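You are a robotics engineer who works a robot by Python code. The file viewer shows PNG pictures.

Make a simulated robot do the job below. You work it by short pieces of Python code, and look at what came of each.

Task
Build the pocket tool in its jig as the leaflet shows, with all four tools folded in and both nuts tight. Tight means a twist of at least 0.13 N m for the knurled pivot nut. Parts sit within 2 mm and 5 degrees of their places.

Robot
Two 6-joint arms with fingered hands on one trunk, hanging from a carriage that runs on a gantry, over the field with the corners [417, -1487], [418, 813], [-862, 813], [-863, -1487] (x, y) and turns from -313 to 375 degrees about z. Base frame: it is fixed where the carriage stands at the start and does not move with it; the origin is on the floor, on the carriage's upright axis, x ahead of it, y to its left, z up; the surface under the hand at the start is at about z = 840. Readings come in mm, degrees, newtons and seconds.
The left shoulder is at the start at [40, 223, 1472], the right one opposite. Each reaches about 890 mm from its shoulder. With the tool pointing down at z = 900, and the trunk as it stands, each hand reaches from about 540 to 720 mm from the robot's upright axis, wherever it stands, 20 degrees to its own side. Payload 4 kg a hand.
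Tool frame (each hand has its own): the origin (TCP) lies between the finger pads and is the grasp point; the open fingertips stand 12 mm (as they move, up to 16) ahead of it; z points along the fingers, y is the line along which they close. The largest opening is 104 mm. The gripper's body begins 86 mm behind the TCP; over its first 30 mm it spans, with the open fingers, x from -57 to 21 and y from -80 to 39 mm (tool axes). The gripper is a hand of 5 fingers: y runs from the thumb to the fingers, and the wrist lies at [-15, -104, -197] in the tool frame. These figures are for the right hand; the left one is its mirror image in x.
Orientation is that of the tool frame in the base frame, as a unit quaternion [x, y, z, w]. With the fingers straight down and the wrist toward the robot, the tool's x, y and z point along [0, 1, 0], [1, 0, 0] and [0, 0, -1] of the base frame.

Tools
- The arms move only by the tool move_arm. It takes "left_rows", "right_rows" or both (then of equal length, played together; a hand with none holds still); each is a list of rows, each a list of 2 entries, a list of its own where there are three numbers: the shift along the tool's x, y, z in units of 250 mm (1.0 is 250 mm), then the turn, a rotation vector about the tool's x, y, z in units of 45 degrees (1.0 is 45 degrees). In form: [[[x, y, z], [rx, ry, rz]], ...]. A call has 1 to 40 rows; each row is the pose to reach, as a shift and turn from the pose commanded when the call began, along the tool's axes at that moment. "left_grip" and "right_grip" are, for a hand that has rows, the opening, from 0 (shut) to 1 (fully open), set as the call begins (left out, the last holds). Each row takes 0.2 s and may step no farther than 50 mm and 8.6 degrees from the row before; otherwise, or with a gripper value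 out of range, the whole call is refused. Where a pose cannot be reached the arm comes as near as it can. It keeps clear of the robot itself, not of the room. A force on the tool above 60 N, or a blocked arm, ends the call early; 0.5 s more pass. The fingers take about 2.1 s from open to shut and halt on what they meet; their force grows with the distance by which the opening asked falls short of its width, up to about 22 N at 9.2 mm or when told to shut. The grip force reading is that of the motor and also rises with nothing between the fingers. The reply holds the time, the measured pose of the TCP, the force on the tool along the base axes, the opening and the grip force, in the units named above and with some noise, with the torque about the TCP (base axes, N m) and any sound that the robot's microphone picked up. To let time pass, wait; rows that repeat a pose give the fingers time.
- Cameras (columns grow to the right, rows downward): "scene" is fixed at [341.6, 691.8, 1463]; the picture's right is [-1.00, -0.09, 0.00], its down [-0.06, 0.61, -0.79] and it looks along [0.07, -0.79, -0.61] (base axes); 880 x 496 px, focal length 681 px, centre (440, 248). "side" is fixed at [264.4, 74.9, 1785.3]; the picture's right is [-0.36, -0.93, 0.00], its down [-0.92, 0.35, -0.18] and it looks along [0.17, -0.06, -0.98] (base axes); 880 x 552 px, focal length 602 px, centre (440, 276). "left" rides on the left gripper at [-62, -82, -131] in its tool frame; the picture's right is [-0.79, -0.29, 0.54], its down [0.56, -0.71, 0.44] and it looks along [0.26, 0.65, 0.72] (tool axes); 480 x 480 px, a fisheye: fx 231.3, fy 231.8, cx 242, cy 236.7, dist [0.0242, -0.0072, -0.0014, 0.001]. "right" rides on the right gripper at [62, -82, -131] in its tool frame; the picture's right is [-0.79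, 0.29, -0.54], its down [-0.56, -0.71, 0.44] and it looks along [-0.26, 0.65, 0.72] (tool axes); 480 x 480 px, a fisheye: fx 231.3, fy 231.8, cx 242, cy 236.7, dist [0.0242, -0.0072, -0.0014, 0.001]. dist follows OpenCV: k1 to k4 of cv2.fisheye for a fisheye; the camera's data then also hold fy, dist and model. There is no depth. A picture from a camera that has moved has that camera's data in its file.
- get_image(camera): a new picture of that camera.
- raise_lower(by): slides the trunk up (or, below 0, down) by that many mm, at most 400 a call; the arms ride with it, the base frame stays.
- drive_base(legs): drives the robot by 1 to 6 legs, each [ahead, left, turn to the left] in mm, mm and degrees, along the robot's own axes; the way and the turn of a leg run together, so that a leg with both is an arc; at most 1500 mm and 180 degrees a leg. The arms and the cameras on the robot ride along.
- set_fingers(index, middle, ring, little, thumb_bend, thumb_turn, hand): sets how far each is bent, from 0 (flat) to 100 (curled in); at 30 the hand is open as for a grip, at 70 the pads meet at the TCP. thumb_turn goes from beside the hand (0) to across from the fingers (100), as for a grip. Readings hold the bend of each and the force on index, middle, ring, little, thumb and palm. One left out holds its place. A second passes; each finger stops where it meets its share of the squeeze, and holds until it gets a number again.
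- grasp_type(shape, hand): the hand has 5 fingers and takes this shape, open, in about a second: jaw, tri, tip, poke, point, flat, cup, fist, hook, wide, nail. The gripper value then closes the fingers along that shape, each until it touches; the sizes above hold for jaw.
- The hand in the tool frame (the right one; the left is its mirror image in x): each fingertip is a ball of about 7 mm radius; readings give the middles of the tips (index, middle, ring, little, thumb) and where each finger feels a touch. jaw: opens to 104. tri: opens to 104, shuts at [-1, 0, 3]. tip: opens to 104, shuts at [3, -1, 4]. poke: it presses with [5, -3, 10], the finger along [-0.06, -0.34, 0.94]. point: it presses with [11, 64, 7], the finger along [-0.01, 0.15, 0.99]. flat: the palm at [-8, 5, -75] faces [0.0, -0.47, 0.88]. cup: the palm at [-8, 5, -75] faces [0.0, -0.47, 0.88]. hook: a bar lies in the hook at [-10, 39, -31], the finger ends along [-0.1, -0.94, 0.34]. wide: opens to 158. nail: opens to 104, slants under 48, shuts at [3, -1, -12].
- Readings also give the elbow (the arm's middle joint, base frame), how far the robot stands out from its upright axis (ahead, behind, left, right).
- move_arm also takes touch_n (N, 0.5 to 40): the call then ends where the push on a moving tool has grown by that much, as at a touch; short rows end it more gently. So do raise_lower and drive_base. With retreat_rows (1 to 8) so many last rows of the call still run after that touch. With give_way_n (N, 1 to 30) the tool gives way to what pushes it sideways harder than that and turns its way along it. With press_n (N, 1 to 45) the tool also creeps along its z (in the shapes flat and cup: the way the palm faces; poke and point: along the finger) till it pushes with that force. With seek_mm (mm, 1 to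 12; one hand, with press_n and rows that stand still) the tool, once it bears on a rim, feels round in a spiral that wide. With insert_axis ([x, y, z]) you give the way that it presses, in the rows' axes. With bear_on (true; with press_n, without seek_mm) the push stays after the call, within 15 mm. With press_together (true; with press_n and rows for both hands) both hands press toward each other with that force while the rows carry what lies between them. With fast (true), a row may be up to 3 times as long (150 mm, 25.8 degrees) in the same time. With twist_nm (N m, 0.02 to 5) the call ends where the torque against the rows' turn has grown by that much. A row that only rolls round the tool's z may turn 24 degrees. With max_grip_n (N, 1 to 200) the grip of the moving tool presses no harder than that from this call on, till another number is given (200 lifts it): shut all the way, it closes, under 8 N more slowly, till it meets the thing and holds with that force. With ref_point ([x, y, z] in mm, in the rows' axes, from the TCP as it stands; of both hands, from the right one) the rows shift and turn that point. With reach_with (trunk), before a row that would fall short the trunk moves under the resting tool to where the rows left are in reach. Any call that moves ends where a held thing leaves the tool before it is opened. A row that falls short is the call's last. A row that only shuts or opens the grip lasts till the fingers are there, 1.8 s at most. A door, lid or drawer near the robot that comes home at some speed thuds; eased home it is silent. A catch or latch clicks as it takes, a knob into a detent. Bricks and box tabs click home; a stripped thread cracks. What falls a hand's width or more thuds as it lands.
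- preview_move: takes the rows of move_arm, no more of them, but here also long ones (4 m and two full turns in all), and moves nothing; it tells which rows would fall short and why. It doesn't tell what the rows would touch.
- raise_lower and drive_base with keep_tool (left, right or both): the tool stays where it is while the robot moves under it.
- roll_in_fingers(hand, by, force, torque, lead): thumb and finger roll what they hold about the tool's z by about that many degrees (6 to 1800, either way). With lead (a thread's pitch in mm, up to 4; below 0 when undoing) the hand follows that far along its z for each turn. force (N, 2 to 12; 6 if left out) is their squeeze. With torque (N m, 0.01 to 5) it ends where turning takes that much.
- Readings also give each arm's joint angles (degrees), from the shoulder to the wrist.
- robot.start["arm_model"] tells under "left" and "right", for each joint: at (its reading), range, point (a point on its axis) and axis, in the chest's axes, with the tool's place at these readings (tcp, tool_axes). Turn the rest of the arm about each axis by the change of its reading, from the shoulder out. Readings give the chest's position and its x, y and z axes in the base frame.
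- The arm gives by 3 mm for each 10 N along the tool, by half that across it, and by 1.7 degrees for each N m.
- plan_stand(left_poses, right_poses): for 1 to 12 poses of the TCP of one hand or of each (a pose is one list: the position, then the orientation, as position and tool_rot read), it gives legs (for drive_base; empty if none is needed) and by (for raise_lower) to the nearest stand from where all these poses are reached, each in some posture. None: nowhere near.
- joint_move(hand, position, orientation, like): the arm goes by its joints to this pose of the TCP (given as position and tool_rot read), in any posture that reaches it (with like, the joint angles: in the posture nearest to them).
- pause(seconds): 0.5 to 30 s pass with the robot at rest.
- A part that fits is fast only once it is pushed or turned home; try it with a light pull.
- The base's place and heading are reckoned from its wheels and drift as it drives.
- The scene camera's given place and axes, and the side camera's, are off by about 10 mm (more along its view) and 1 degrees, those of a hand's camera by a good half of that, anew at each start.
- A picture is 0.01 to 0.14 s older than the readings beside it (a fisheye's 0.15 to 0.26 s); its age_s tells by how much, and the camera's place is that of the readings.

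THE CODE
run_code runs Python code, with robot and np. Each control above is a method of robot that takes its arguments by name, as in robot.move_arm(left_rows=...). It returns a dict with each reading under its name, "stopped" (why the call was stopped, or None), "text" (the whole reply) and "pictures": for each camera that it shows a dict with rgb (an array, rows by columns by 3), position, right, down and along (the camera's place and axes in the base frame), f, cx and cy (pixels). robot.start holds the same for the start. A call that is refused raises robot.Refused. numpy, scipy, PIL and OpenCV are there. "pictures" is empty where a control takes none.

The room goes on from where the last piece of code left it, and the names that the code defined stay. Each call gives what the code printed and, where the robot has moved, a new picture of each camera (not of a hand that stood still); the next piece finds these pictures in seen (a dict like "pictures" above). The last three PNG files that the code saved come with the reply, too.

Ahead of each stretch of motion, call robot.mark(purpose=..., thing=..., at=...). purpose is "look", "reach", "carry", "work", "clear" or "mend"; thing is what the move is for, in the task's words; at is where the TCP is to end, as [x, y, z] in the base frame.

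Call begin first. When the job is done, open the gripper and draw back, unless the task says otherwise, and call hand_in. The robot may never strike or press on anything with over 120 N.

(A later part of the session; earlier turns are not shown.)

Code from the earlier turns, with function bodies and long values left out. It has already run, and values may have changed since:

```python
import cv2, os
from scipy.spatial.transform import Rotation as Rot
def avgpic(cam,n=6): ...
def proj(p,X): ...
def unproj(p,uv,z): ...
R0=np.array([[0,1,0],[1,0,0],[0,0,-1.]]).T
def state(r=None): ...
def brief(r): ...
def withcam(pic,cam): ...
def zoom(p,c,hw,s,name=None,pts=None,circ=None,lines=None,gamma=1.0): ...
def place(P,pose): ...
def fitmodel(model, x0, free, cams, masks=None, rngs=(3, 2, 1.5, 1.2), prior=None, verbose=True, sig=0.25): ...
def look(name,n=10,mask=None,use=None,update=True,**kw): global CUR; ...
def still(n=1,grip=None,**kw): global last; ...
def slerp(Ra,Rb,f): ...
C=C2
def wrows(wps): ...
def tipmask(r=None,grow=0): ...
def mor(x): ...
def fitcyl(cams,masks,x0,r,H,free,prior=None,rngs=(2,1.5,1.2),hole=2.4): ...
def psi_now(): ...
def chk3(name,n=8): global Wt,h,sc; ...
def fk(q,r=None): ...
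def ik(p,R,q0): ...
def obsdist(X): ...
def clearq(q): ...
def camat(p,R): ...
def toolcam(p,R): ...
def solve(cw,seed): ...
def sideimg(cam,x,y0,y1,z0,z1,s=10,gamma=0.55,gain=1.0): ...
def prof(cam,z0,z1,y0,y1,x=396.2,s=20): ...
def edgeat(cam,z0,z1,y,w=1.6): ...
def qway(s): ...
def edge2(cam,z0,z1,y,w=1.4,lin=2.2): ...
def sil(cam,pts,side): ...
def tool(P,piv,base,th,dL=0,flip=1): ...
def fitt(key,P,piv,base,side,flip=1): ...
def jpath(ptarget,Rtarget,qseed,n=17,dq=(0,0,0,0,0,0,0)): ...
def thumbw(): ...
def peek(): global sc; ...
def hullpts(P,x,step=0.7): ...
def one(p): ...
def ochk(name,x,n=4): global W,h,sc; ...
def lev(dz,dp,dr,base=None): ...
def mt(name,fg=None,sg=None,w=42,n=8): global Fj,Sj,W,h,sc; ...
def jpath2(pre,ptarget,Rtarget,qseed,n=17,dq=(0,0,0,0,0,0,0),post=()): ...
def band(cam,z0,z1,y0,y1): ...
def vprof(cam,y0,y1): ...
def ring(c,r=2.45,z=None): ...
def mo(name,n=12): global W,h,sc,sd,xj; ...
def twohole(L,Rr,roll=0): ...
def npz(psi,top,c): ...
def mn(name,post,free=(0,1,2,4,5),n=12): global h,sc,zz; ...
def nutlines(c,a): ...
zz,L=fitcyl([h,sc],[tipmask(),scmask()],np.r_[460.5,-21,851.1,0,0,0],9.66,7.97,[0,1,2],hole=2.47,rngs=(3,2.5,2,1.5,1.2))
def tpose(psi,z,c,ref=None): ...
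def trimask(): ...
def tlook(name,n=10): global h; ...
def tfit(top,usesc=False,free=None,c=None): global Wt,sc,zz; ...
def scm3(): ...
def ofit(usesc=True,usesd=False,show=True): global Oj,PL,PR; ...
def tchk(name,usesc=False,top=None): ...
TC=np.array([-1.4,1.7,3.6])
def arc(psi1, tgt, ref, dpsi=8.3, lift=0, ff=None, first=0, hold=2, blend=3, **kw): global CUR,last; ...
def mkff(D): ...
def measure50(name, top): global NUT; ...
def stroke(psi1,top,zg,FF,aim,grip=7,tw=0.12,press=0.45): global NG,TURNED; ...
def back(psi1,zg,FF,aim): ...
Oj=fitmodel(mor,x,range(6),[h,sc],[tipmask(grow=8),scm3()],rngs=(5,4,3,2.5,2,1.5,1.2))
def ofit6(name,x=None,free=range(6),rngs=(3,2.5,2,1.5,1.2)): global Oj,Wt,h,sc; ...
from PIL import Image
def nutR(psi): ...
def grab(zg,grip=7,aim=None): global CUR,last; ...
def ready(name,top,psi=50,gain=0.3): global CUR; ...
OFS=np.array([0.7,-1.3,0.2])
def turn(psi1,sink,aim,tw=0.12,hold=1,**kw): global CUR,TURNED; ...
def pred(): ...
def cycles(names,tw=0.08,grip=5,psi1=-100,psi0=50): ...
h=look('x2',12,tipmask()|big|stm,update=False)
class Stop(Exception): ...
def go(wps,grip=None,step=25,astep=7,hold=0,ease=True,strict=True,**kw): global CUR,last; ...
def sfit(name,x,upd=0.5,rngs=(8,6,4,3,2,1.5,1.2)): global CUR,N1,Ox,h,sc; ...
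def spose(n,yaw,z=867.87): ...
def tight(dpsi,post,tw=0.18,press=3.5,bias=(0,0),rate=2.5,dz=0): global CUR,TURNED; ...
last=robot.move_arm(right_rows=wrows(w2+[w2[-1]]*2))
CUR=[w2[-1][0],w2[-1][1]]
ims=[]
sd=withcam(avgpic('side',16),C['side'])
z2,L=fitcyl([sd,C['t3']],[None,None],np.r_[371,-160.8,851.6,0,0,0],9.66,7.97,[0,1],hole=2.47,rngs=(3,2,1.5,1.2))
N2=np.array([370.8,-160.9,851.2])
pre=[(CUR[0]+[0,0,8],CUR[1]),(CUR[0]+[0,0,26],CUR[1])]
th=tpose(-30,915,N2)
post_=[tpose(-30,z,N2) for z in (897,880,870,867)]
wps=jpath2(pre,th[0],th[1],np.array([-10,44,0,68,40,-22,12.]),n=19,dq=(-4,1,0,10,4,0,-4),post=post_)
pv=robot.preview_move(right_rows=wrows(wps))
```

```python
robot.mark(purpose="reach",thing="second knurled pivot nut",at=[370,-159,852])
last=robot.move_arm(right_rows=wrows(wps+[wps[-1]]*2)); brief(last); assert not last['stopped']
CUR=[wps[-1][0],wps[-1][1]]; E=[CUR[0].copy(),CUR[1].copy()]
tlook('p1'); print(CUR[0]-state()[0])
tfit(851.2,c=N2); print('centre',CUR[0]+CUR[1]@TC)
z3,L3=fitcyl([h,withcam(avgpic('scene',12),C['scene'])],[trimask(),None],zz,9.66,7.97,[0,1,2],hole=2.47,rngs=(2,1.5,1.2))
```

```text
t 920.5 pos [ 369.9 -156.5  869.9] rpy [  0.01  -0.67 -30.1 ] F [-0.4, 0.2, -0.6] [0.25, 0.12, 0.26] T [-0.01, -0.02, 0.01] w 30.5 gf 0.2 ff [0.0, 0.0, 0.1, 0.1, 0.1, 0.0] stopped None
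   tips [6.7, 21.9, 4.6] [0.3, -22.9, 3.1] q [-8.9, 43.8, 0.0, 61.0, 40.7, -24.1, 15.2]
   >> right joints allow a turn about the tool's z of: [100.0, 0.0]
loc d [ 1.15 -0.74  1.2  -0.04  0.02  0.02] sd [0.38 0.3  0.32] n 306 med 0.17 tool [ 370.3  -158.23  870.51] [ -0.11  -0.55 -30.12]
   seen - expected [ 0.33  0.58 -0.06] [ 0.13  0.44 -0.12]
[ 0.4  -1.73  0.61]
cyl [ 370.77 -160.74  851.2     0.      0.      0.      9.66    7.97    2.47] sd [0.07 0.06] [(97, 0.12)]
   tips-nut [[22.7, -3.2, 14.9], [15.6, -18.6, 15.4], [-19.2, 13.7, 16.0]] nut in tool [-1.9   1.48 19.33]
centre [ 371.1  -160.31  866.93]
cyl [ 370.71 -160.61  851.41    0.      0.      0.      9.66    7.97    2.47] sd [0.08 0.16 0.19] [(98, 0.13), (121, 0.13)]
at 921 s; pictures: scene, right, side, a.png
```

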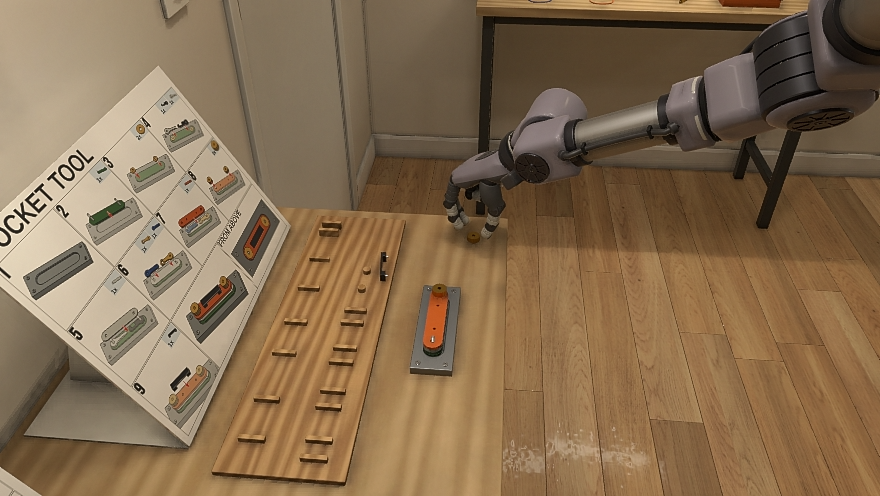

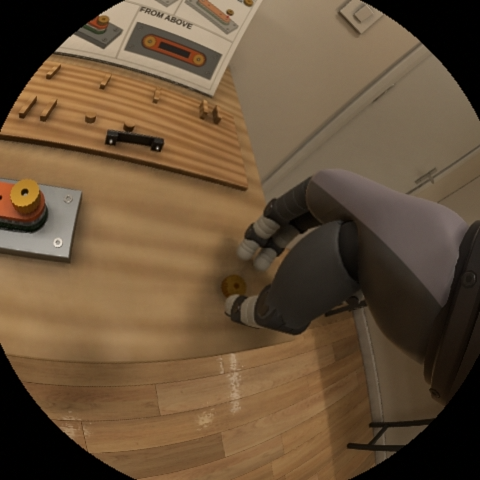

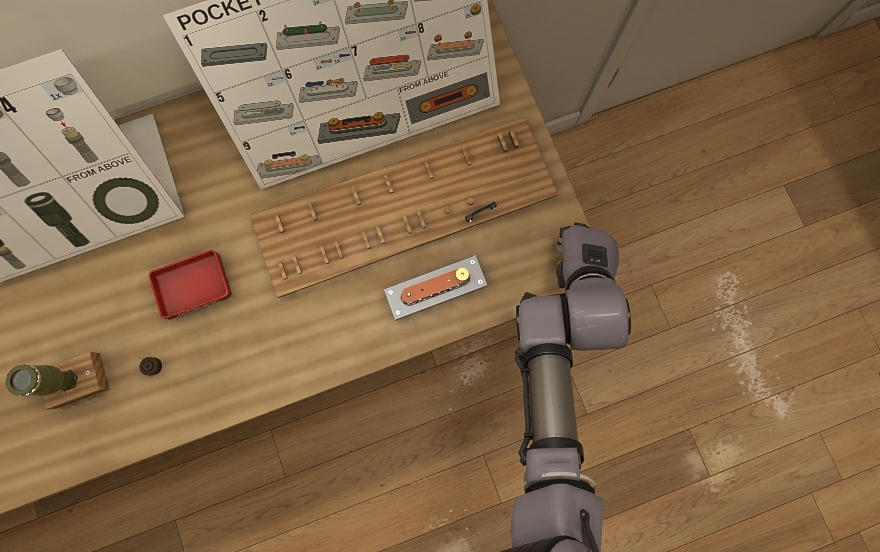

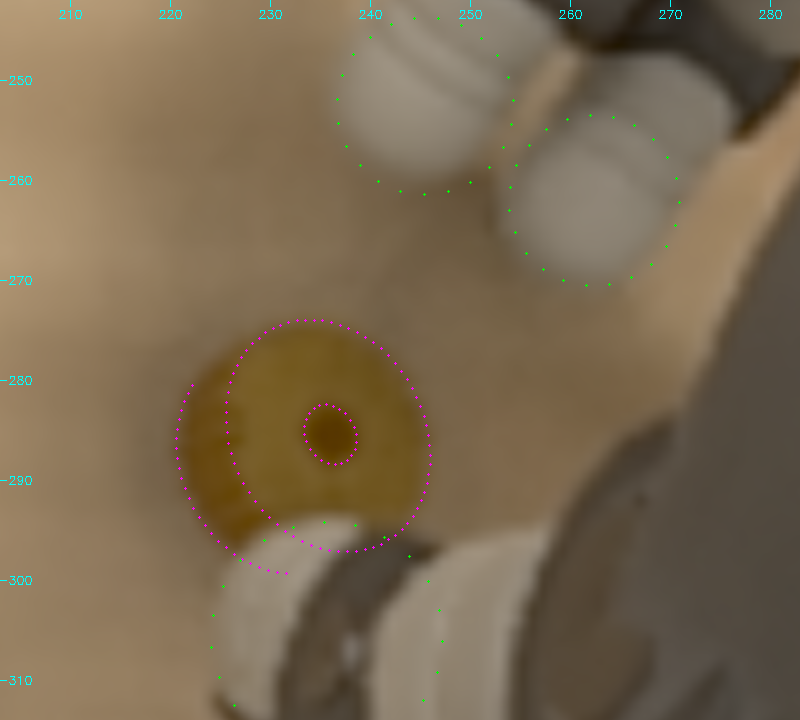

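```python
CUR=[E[0]+0.7*(CUR[0]-E[0]),slerp(E[1],CUR[1],0.5)]
N2=np.array([370.75,-160.7,851.4])
go([tpose(-30,849.0,N2)],step=5,hold=1,touch_n=2,strict=False)
still(5,grip=0.0,max_grip_n=7,press_n=1.5)
print(last['right_fingertips'])
```

```text
t 921.9 pos [ 370.3 -158.4  852.8] rpy [  0.29  -1.1  -30.  ] F [-0.3, 0.6, 0.0]  T [0.03, -0.01, 0.03] w 30.5 gf 0.0 ff [0.0, 0.1, 0.0, 0.0, 0.5, 0.0] stopped None
   tips [6.7, 21.9, 4.6] [0.3, -22.9, 3.1] q [-5.5, 41.9, 0.0, 55.6, 44.4, -22.1, 8.2]
   >> right joints allow a turn about the tool's z of: [0.0, 0.0]
t 924.3 pos [ 370.6 -158.8  852.6] rpy [  0.14  -1.14 -30.  ] F [0.3, 0.2, 1.6] [-0.51, 0.03, 1.56] T [-0.01, 0.02, -0.02] w 12.6 gf 7.1 ff [2.3, 4.5, 0.0, 0.1, 6.4, 0.0] stopped None
   tips [6.6, 13.4, 4.4] [0.3, -13.4, 3.1] q [-5.3, 41.8, 0.0, 55.4, 44.6, -22.1, 8.0]
   >> right joints allow a turn about the tool's z of: [0.0, 0.0]
   touch [[3.1, 10.7, 4.0], [-6.7, 9.0, 4.4], None, None, [0.7, -9.2, 3.6]]
[[6.6, 13.4, 4.4], [-9.7, 11.4, 4.0], [-26.2, -6.6, -65.1], [-42.8, -8.5, -70.0], [0.3, -13.4, 3.1]]
at 924 s; pictures: scene, right, side
```

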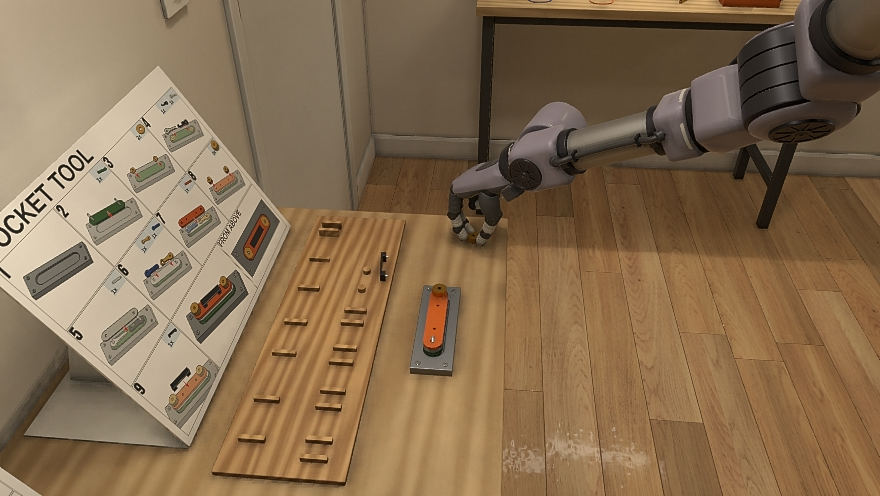

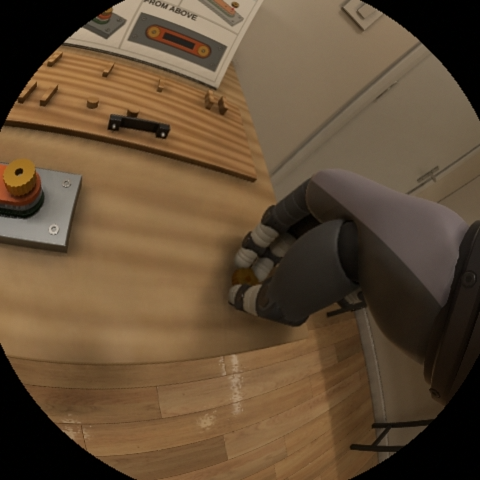

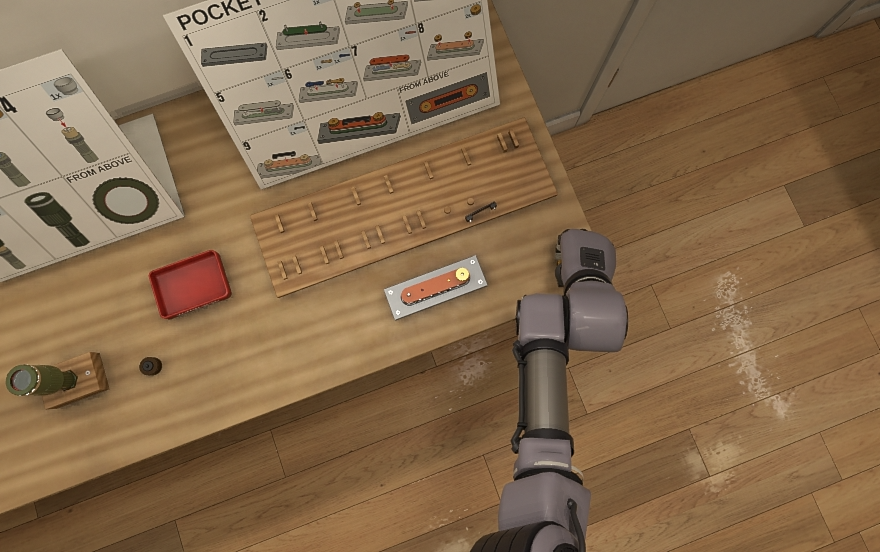

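```python
tlook('p2'); tfit(851.4,c=N2); NT2=CUR[1].T@(zz[:3]-CUR[0])
POST='L'; NTOP=NT2.copy(); PL=np.r_[place(np.array([[44,0]]),Oj)[0][:2],872.5]; print(PL)
robot.mark(purpose="carry",thing="second knurled pivot nut, onto the left post",at=[407.5,87,881])
go([(CUR[0]+[0,0,8],CUR[1]),(CUR[0]+[0,0,20],CUR[1])],step=8,hold=0,ease=False)
assert last['right_grip_width']>9
go([npz(-26,897,[378,-120]),npz(-8,904,[402,40]),npz(0,897,[408.5,82]),npz(0,888.5,PL)],step=22,astep=6,hold=2)
E=[CUR[0].copy(),CUR[1].copy()]
tlook('p3'); sc=withcam(avgpic('scene',12),C['scene'])
c=CUR[0]+CUR[1]@NTOP
tfit(c[2],usesc=True,c=c)
```

```text
loc d [-0.19 -0.44  0.86 -0.06  0.03 -0.05] sd [0.38 0.26 0.32] n 290 med 0.26 tool [ 370.15 -158.87  852.18] [  0.24  -1.07 -30.09]
   seen - expected [ 0.22 -0.27 -0.39] [ 0.17 -0.18 -0.09]
cyl [ 370.87 -160.    851.4     0.      0.      0.      9.66    7.97    2.47] sd [0.11 0.08] [(48, 0.21)]
   tips-nut [[15.1, -0.4, -3.3], [5.2, -13.5, -3.0], [-11.2, 7.6, -2.5]] nut in tool [-0.61  1.18  0.8 ]
[409.01  85.7  872.5 ]
t 925.3 pos [ 370.8 -157.5  872.6] rpy [  0.29  -1.1  -30.1 ] F [-0.9, 0.6, 0.2]  T [0.01, -0.02, 0.0] w 12.5 gf 6.6 ff [2.4, 4.2, 0.0, 0.0, 6.0, 0.0] stopped None
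   tips [6.6, 13.4, 4.4] [0.3, -13.4, 3.1] q [-9.4, 44.1, 0.0, 61.4, 41.0, -23.7, 15.6]
   >> right joints allow a turn about the tool's z of: [100.0, 0.0]
t 928.5 pos [406.8  89.6 886.7] rpy [ 0.   -0.81  0.  ] F [-0.2, 1.5, -0.6] [-0.33, -0.19, 0.11] T [0.0, 0.01, 0.0] w 12.5 gf 7.2 ff [2.4, 4.8, 0.1, 0.0, 6.3, 0.0] stopped None
   tips [6.6, 13.4, 4.4] [0.3, -13.4, 3.1] q [-18.3, 29.1, 0.0, 95.9, 26.0, -39.1, 3.7]
   >> right joints allow a turn about the tool's z of: [180.0, -160.0]
loc d [-0.03  2.64  0.5  -0.01  0.02  0.04] sd [0.35 0.32 0.25] n 323 med 0.13 tool [408.1   87.2  887.03] [ 0.03 -0.81  0.01]
   seen - expected [ 0.27  0.89 -2.25] [0.03 0.19 0.01]
cyl [408.98  86.64 886.09   0.     0.     0.     9.66   7.97   2.47] sd [0.13 0.14 0.19] [(46, 0.17), (83, 0.21)]
   tips-nut [[13.6, 7.2, -3.3], [11.6, -9.1, -2.9], [-13.2, 0.9, -2.3]] nut in tool [-0.56  0.87  0.95]
at 929 s; pictures: scene, right, side, a.png, b.png
```

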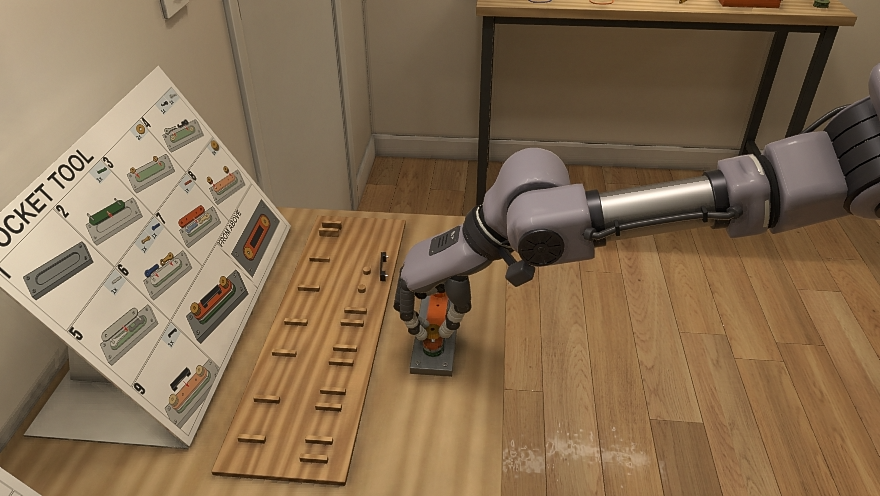

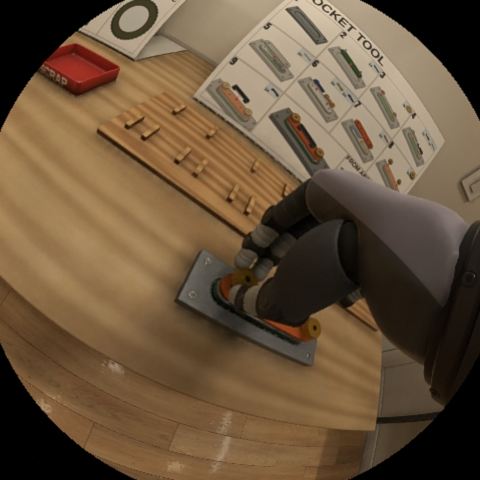

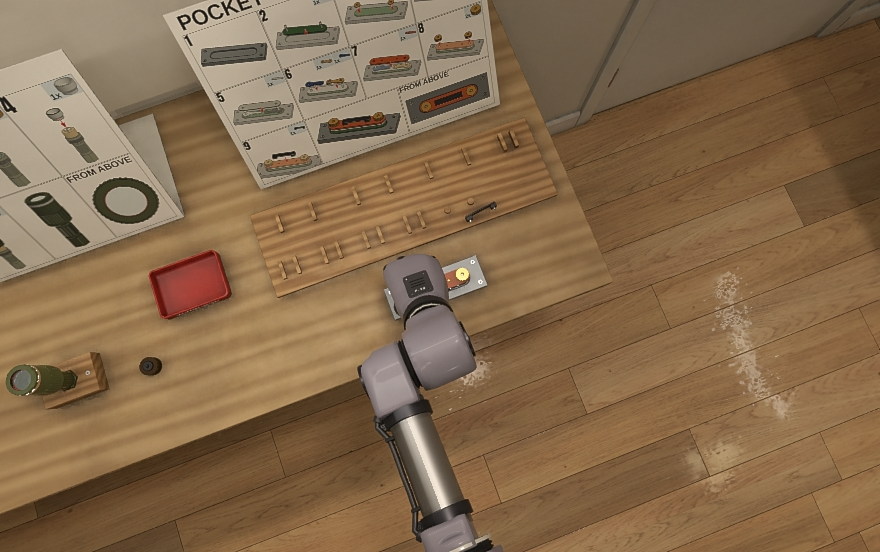

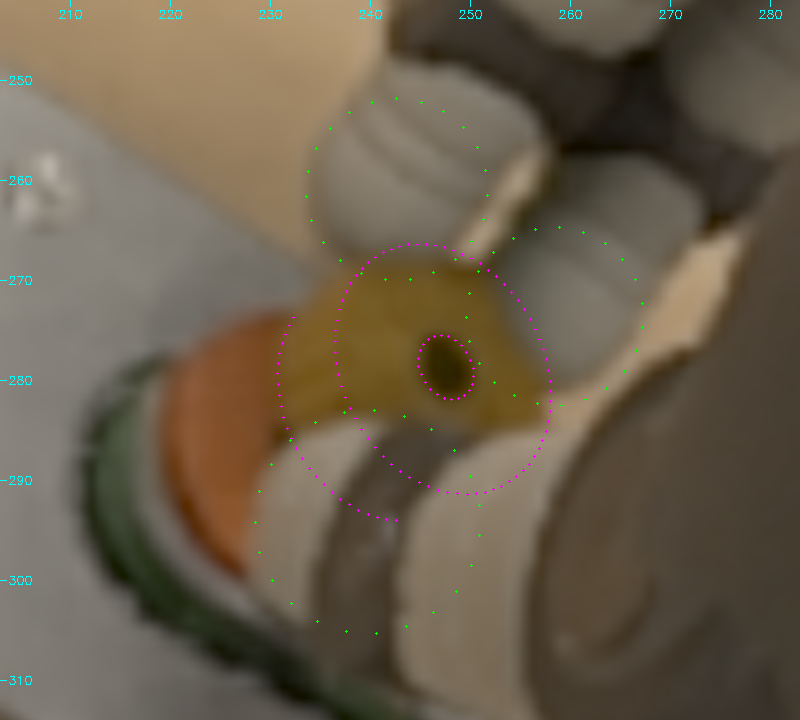

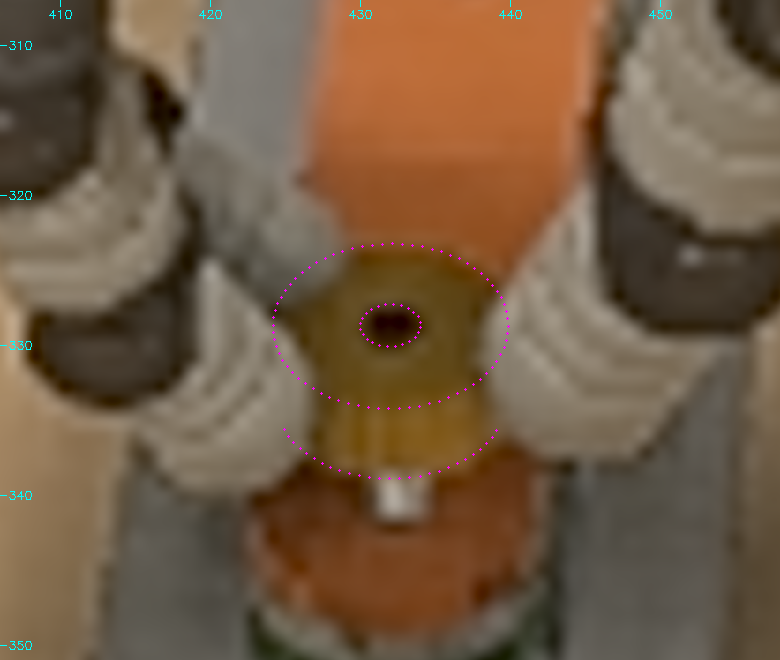

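```python
f=sc['f32'][339:341,428:438].mean(0); print(f.round(0))
b=f[:,2]-np.median(f[[0,1,8,9],2]); b=np.clip(b,0,None); u=(b*np.arange(428,438)).sum()/b.sum(); print(u)
for z in (866,868): print(proj(sc,np.array([409.0,85.7,z])),proj(sc,np.array([408.5,85.7,z])))
th=np.linspace(0,2*np.pi,36)
ring=lambda c,r,z:np.c_[c[0]+r*np.cos(th),c[1]+r*np.sin(th),np.full(36,z)]
c=C['t3']; zoom(c,tuple(np.round(proj(c,np.array([409,85.7,869.])))),(14,14),26,'a.png',gamma=0.7,lines=[ring((409,85.7),2.5,872.5),ring((409,85.7),2.75,864.9)])
```

```text
[[ 49.  21.   4.]
 [ 46.  18.   1.]
 [ 46.  21.   2.]
 [ 75.  56.  38.]
 [142. 126. 108.]
 [108.  91.  72.]
 [103.  81.  60.]
 [ 64.  32.   9.]
 [ 65.  26.   3.]
 [ 69.  29.   5.]]
432.6334059410587
[432.18 339.77] [432.58 339.8 ]
[432.17 338.63] [432.57 338.65]
at 929 s; pictures: a.png
```

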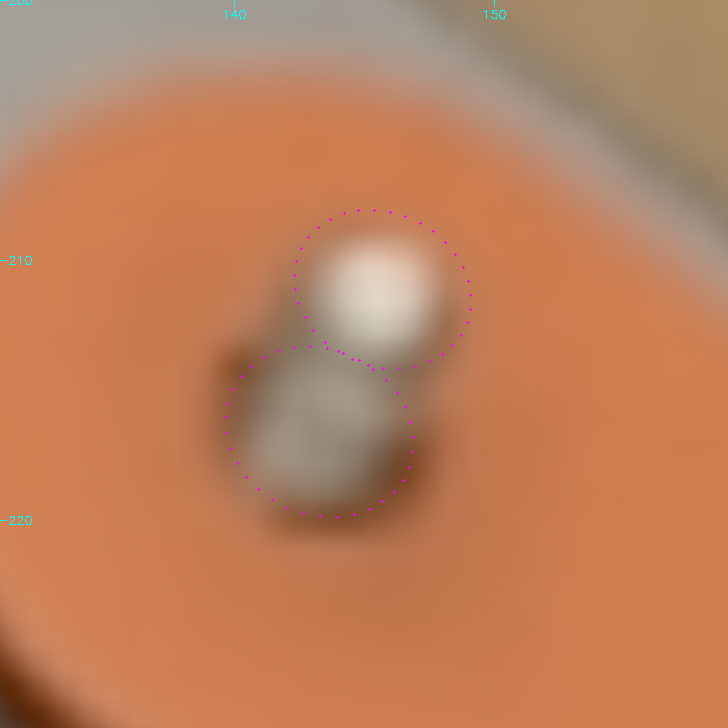

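```python
NTOP=CUR[1].T@(zz[:3]-CUR[0]); PL=np.array([408.7,85.9,872.5])
go([npz(0,884.6,PL),npz(0,879.2,PL)],step=1.2,hold=2,touch_n=2.5,strict=False)
tlook('p4'); c=CUR[0]+CUR[1]@NTOP
tfit(c[2],usesc=True,c=c)
```

```text
t 930.5 pos [407.8  87.  882.9] rpy [ 0.   -0.81  0.  ] F [-0.7, -0.1, -1.1] [-0.06, -0.44, -0.13] T [-0.02, 0.03, -0.01] w 12.6 gf 7.0 ff [2.1, 4.6, 0.0, 0.0, 5.9, 0.0] stopped None
   tips [6.6, 13.4, 4.4] [0.9, -15.6, 2.6] q [-17.9, 28.8, 0.0, 94.8, 26.4, -38.4, 2.9]
   >> right joints allow a turn about the tool's z of: [180.0, -160.0]
loc d [ 0.14  1.89  1.4  -0.03  0.03 -0.04] sd [0.34 0.31 0.24] n 307 med 0.14 tool [407.62  86.02 881.57] [ 0.04 -0.79 -0.01]
   seen - expected [-0.2  -0.44  1.44] [ 0.04  0.21 -0.01]
cyl [407.28  86.48 881.55   0.     0.     0.     9.66   7.97   2.47] sd [0.11 0.14 0.18] [(54, 0.23), (93, 0.16)]
   tips-nut [[14.8, 6.1, -4.2], [13.2, -10.4, -2.0], [-14.2, 0.4, -2.8]] nut in tool [ 0.46 -0.34  0.02]
at 931 s; pictures: scene, right, side, a.png, b.png
```

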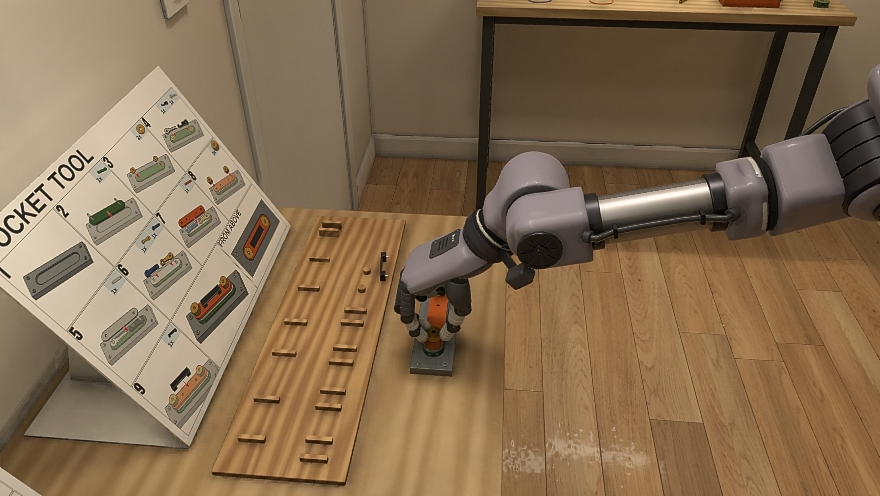

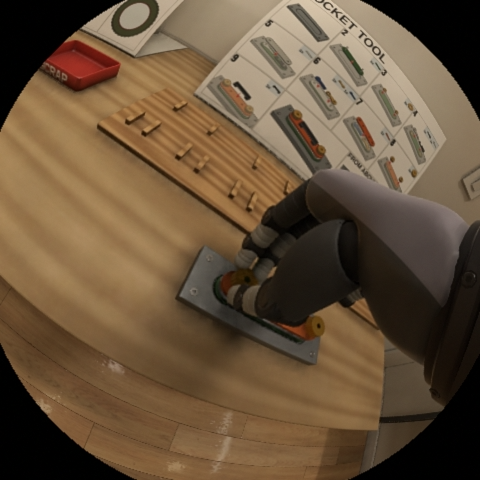

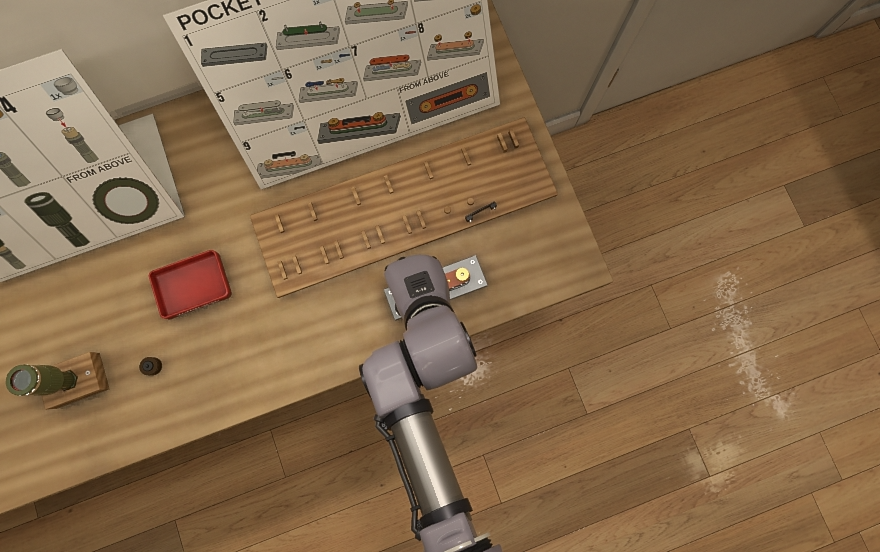

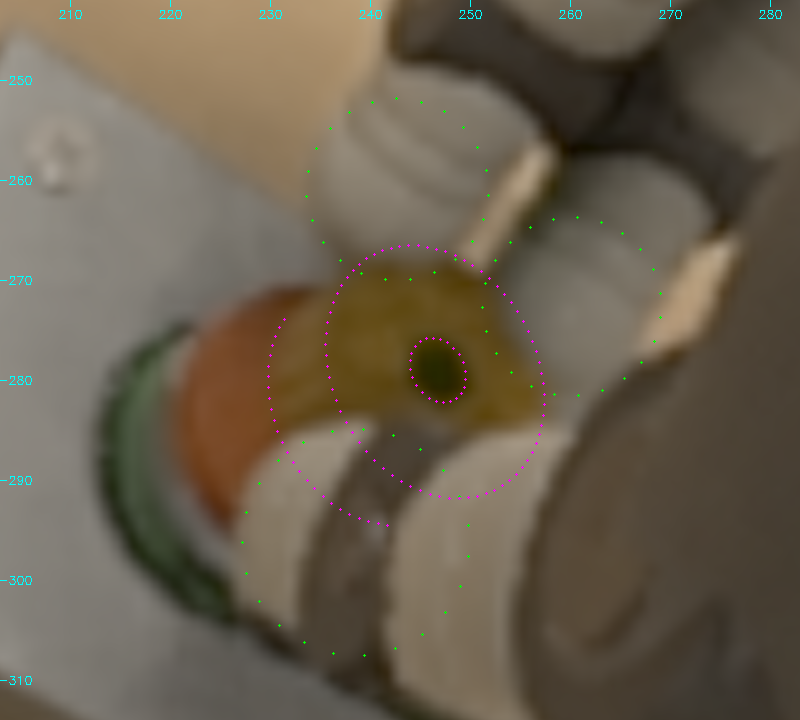

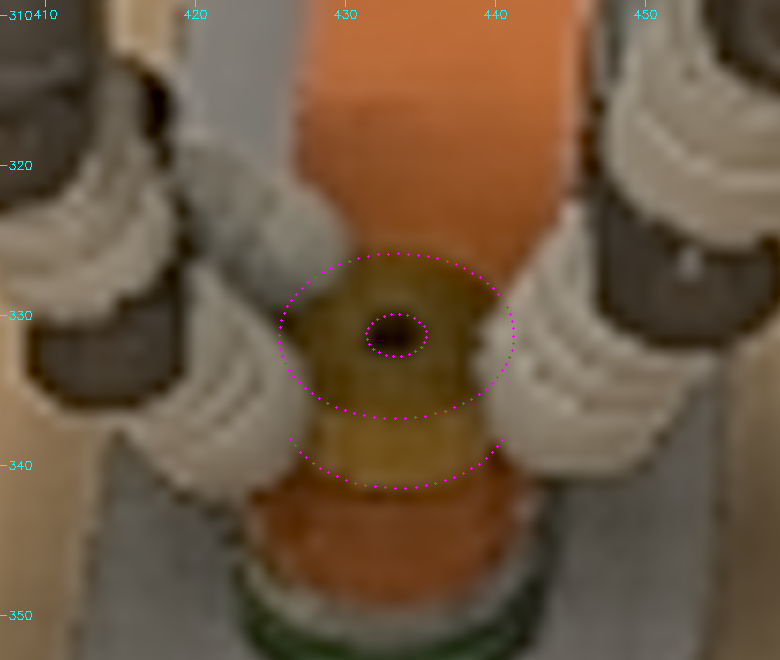

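```python
def hmaskL():
    nm=np.zeros((480,480),np.uint8); cv2.circle(nm,(243,280),17,1,-1)
    hc=h; u=proj(hc,np.r_[place(np.array([[-44,0]]),Oj)[0][:2],872.]); cv2.circle(nm,(int(u[0]),int(u[1])),16,1,-1)
    return tipmask()|(cv2.dilate(trimask().astype(np.uint8),np.ones((5,5),np.uint8))>0)|(nm>0)
def smaskL():
    m=scm3().astype(np.uint8); u=proj(sc,np.r_[place(np.array([[-44,0]]),Oj)[0][:2],872.]); cv2.circle(m,(int(u[0]),int(u[1])),10,1,-1); return m>0
O2=fitmodel(mor,Oj,[0,1,3],[h,sc],[hmaskL(),smaskL()],rngs=(2.5,2,1.5,1.2)); print(place(np.array([[-44,0],[44,0]]),O2))
zoom(h,(268,305),(70,55),7,'a.png',gamma=0.7,lines=[place(mor(O2)[0],O2)])
zoom(sc,(434,322),(32,42),11,'b.png',gamma=0.7,lines=[place(mor(O2)[0],O2)])
```

```text
fit [408.56  41.51 864.85  90.51   0.09  -0.29  88.14  11.96] sd [0.09 0.13 0.22] [(9, 0.1), (95, 0.22)]
[[408.95  -2.49 864.79]
 [408.16  85.51 864.92]]
at 931 s; pictures: a.png, b.png
```

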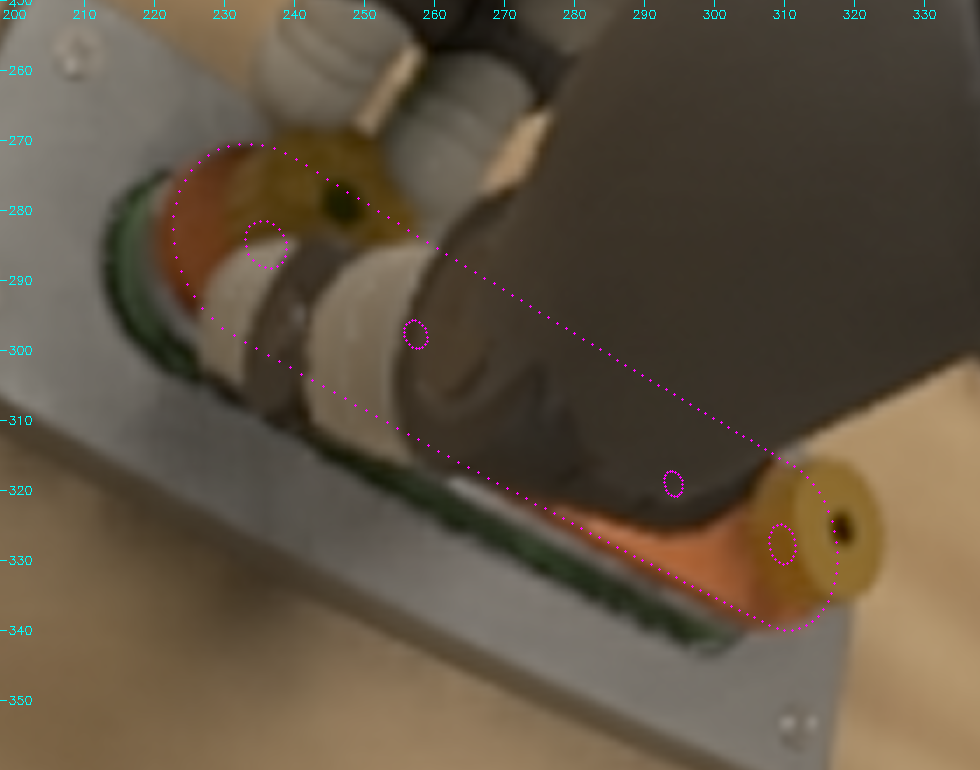

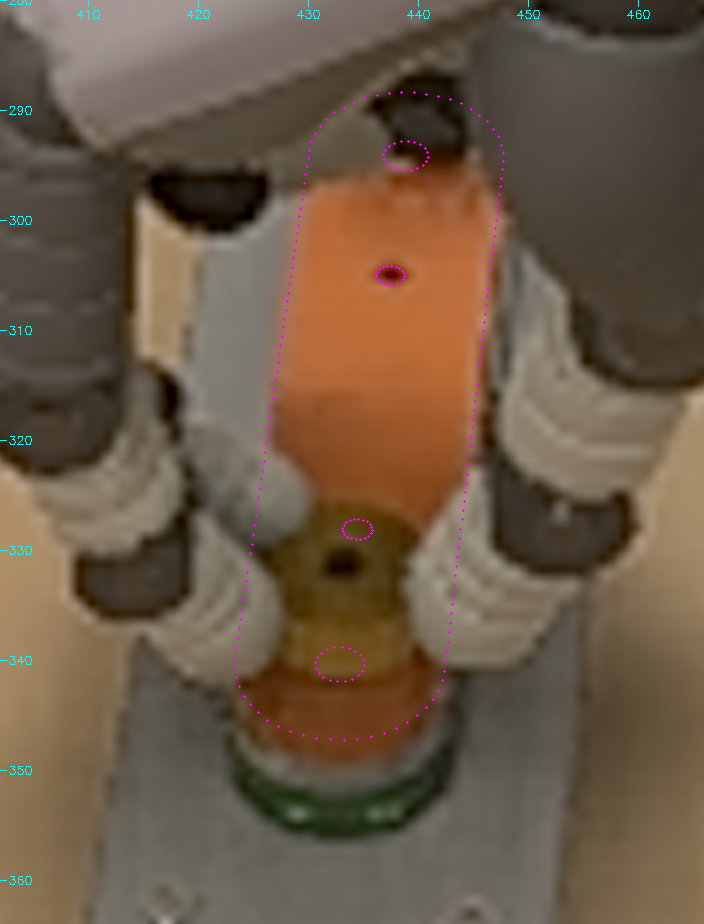

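```python
NTOP=CUR[1].T@(zz[:3]-CUR[0]); PL=np.array([408.1,86.0,872.5])
go([npz(0,879.0,PL)],step=0.8,hold=2,touch_n=2.5,strict=False,ease=False)
tlook('p5'); c=CUR[0]+CUR[1]@NTOP
tfit(c[2],usesc=True,c=c); print(last['right_fingertips'])
```

```text
t 932.1 pos [407.5  86.8 879.7] rpy [-0.41 -1.38  0.  ] F [0.1, 0.1, 0.6]  T [0.04, 0.01, -0.01] w 12.7 gf 6.6 ff [2.7, 4.9, 0.0, 0.0, 6.4, 0.0] stopped stopped in row 5 (right hand): the force on the tool changed by as much as was asked; the commanded pose now lies on the row's line, as far along as the tool got
   tips [6.6, 13.4, 4.4] [0.9, -14.8, 3.0] q [-17.9, 28.4, 0.0, 94.3, 25.6, -37.6, 2.7]
   >> right joints allow a turn about the tool's z of: [180.0, -160.0]
   >> stopped in row 5 (right hand): the force on the tool changed by as much as was asked; the commanded pose now lies on the row's line, as far along as the tool got
loc d [ 0.2   1.13  1.42 -0.1   0.05 -0.01] sd [0.34 0.3  0.23] n 310 med 0.14 tool [408.1   85.57 879.27] [-0.39 -1.39 -0.04]
   seen - expected [-0.1   0.07 -0.63] [ 0.02 -0.01 -0.05]
cyl [408.34  85.57 879.41   0.     0.     0.     9.66   7.97   2.47] sd [0.12 0.14 0.19] [(46, 0.2), (84, 0.1)]
   tips-nut [[14.3, 6.6, -4.2], [12.6, -9.9, -2.0], [-14.0, 0.9, -3.5]] nut in tool [ 0.    0.25 -0.14]
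[[6.6, 13.4, 4.4], [-9.9, 11.8, 2.2], [-27.1, -4.0, -66.1], [-41.8, -7.0, -70.5], [0.9, -14.8, 3.0]]
at 932 s; pictures: scene, side, a.png, b.png
```

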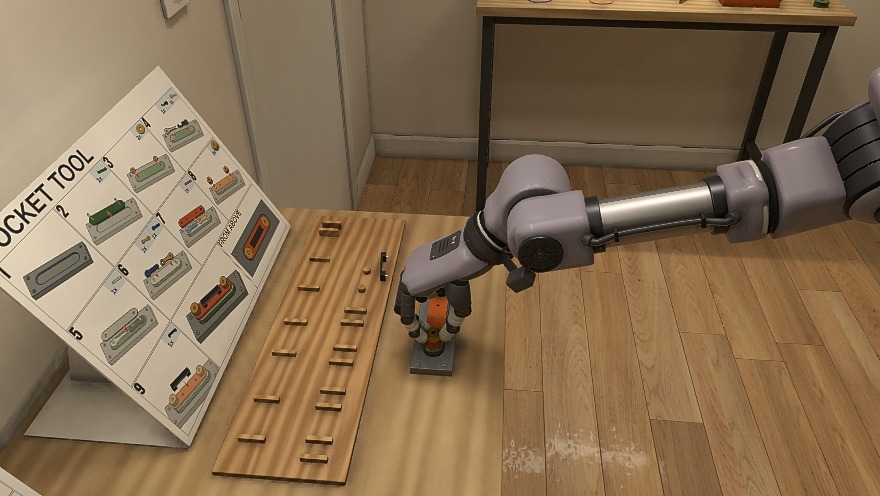

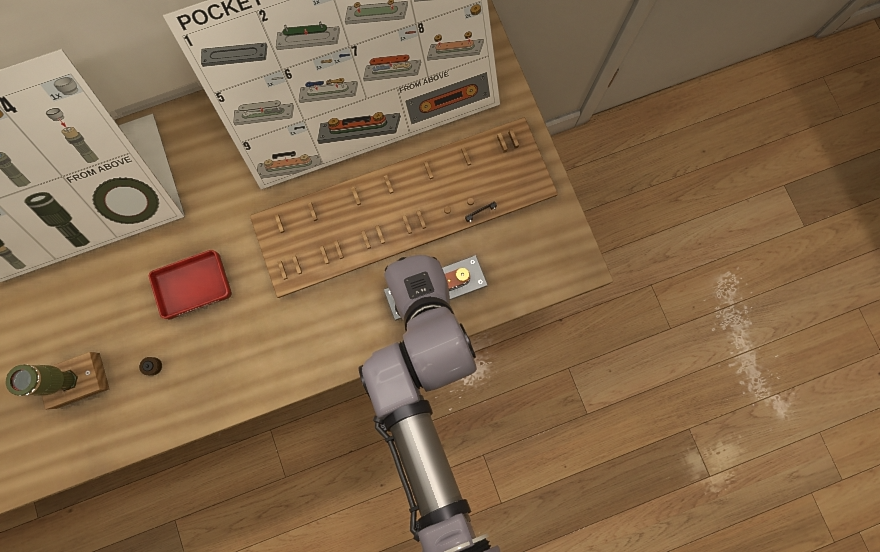

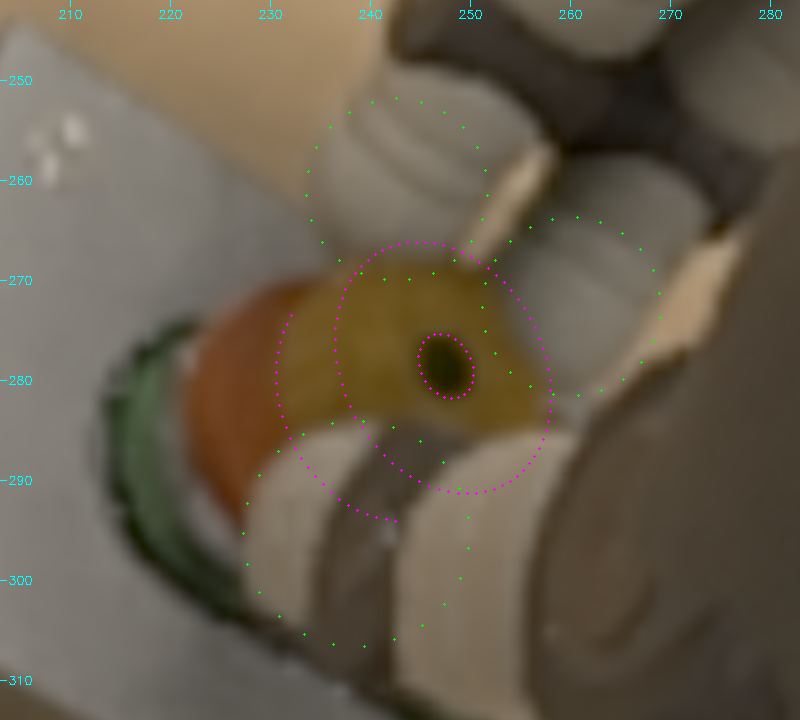

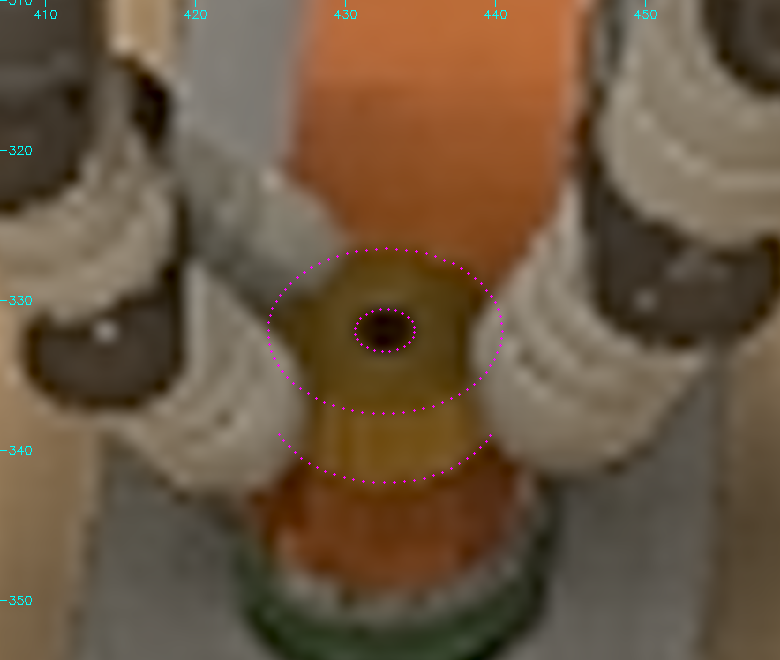

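```python
robot.mark(purpose="work",thing="second knurled pivot nut, screw down",at=[408,86,879])
TURNED=0
ps=psi_now(); ref=CUR[1].T@(zz[:3]-CUR[0])
arc(-100,[408.3,83.8,zz[2]-0.55],ref,hold=2,blend=2.2,twist_nm=0.08)
pm,Rm=state(); TURNED+=round(ps-Rot.from_matrix(Rm@R0.T).as_euler('ZYX',degrees=True)[0])
if last['stopped']: CUR=[pm+OFS,Rm]
print(last['right_fingertips'])
h=look('p6',10,tipmask()|(cv2.dilate(trimask().astype(np.uint8),np.ones((7,7),np.uint8))>0),update=False)
nm=np.zeros((480,480),np.uint8); cv2.circle(nm,(243,280),17,1,-1)
O2=fitmodel(mor,O2,[0,1,3],[h],[hmaskL()],rngs=(3,2,1.5,1.2)); print(place(np.array([[-44,0],[44,0]]),O2))
zoom(h,(245,240),(70,70),6,'a.png',gamma=0.7,lines=[place(mor(O2)[0],O2)])
```

```text
t 935.4 pos [410.2  84.3 879.9] rpy [ -0.01  -1.27 -99.76] F [0.1, 0.3, 0.0] [0.34, 0.49, 0.16] T [0.01, -0.01, 0.01] w 10.6 gf 7.1 ff [3.6, 3.9, 0.0, 0.1, 6.1, 0.0] stopped None
   tips [6.6, 13.4, 4.4] [0.9, -14.8, 3.0] q [2.0, 7.2, 0.0, 75.9, -30.7, -85.2, 103.2]
   >> right joints allow a turn about the tool's z of: [80.0, -260.0]
[[6.6, 13.4, 4.4], [-10.1, 12.3, 3.9], [-27.1, -4.0, -66.1], [-41.8, -7.0, -70.5], [0.9, -14.8, 3.0]]
loc d [ 0.32  1.52  0.12  0.04 -0.   -0.01] sd [0.27 0.33 0.26] n 417 med 0.19 tool [408.3   86.   879.97] [ -0.04  -1.16 -99.84]
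   seen - expected [-0.05  1.95  1.25] [-0.15  0.07  0.16]
fit [408.55  41.86 864.85  90.26   0.09  -0.29  88.14  11.96] sd [0.07 0.17 0.2 ] [(62, 0.1)]
[[408.75  -2.14 864.79]
 [408.35  85.86 864.92]]
at 935 s; pictures: scene, right, side, a.png
```

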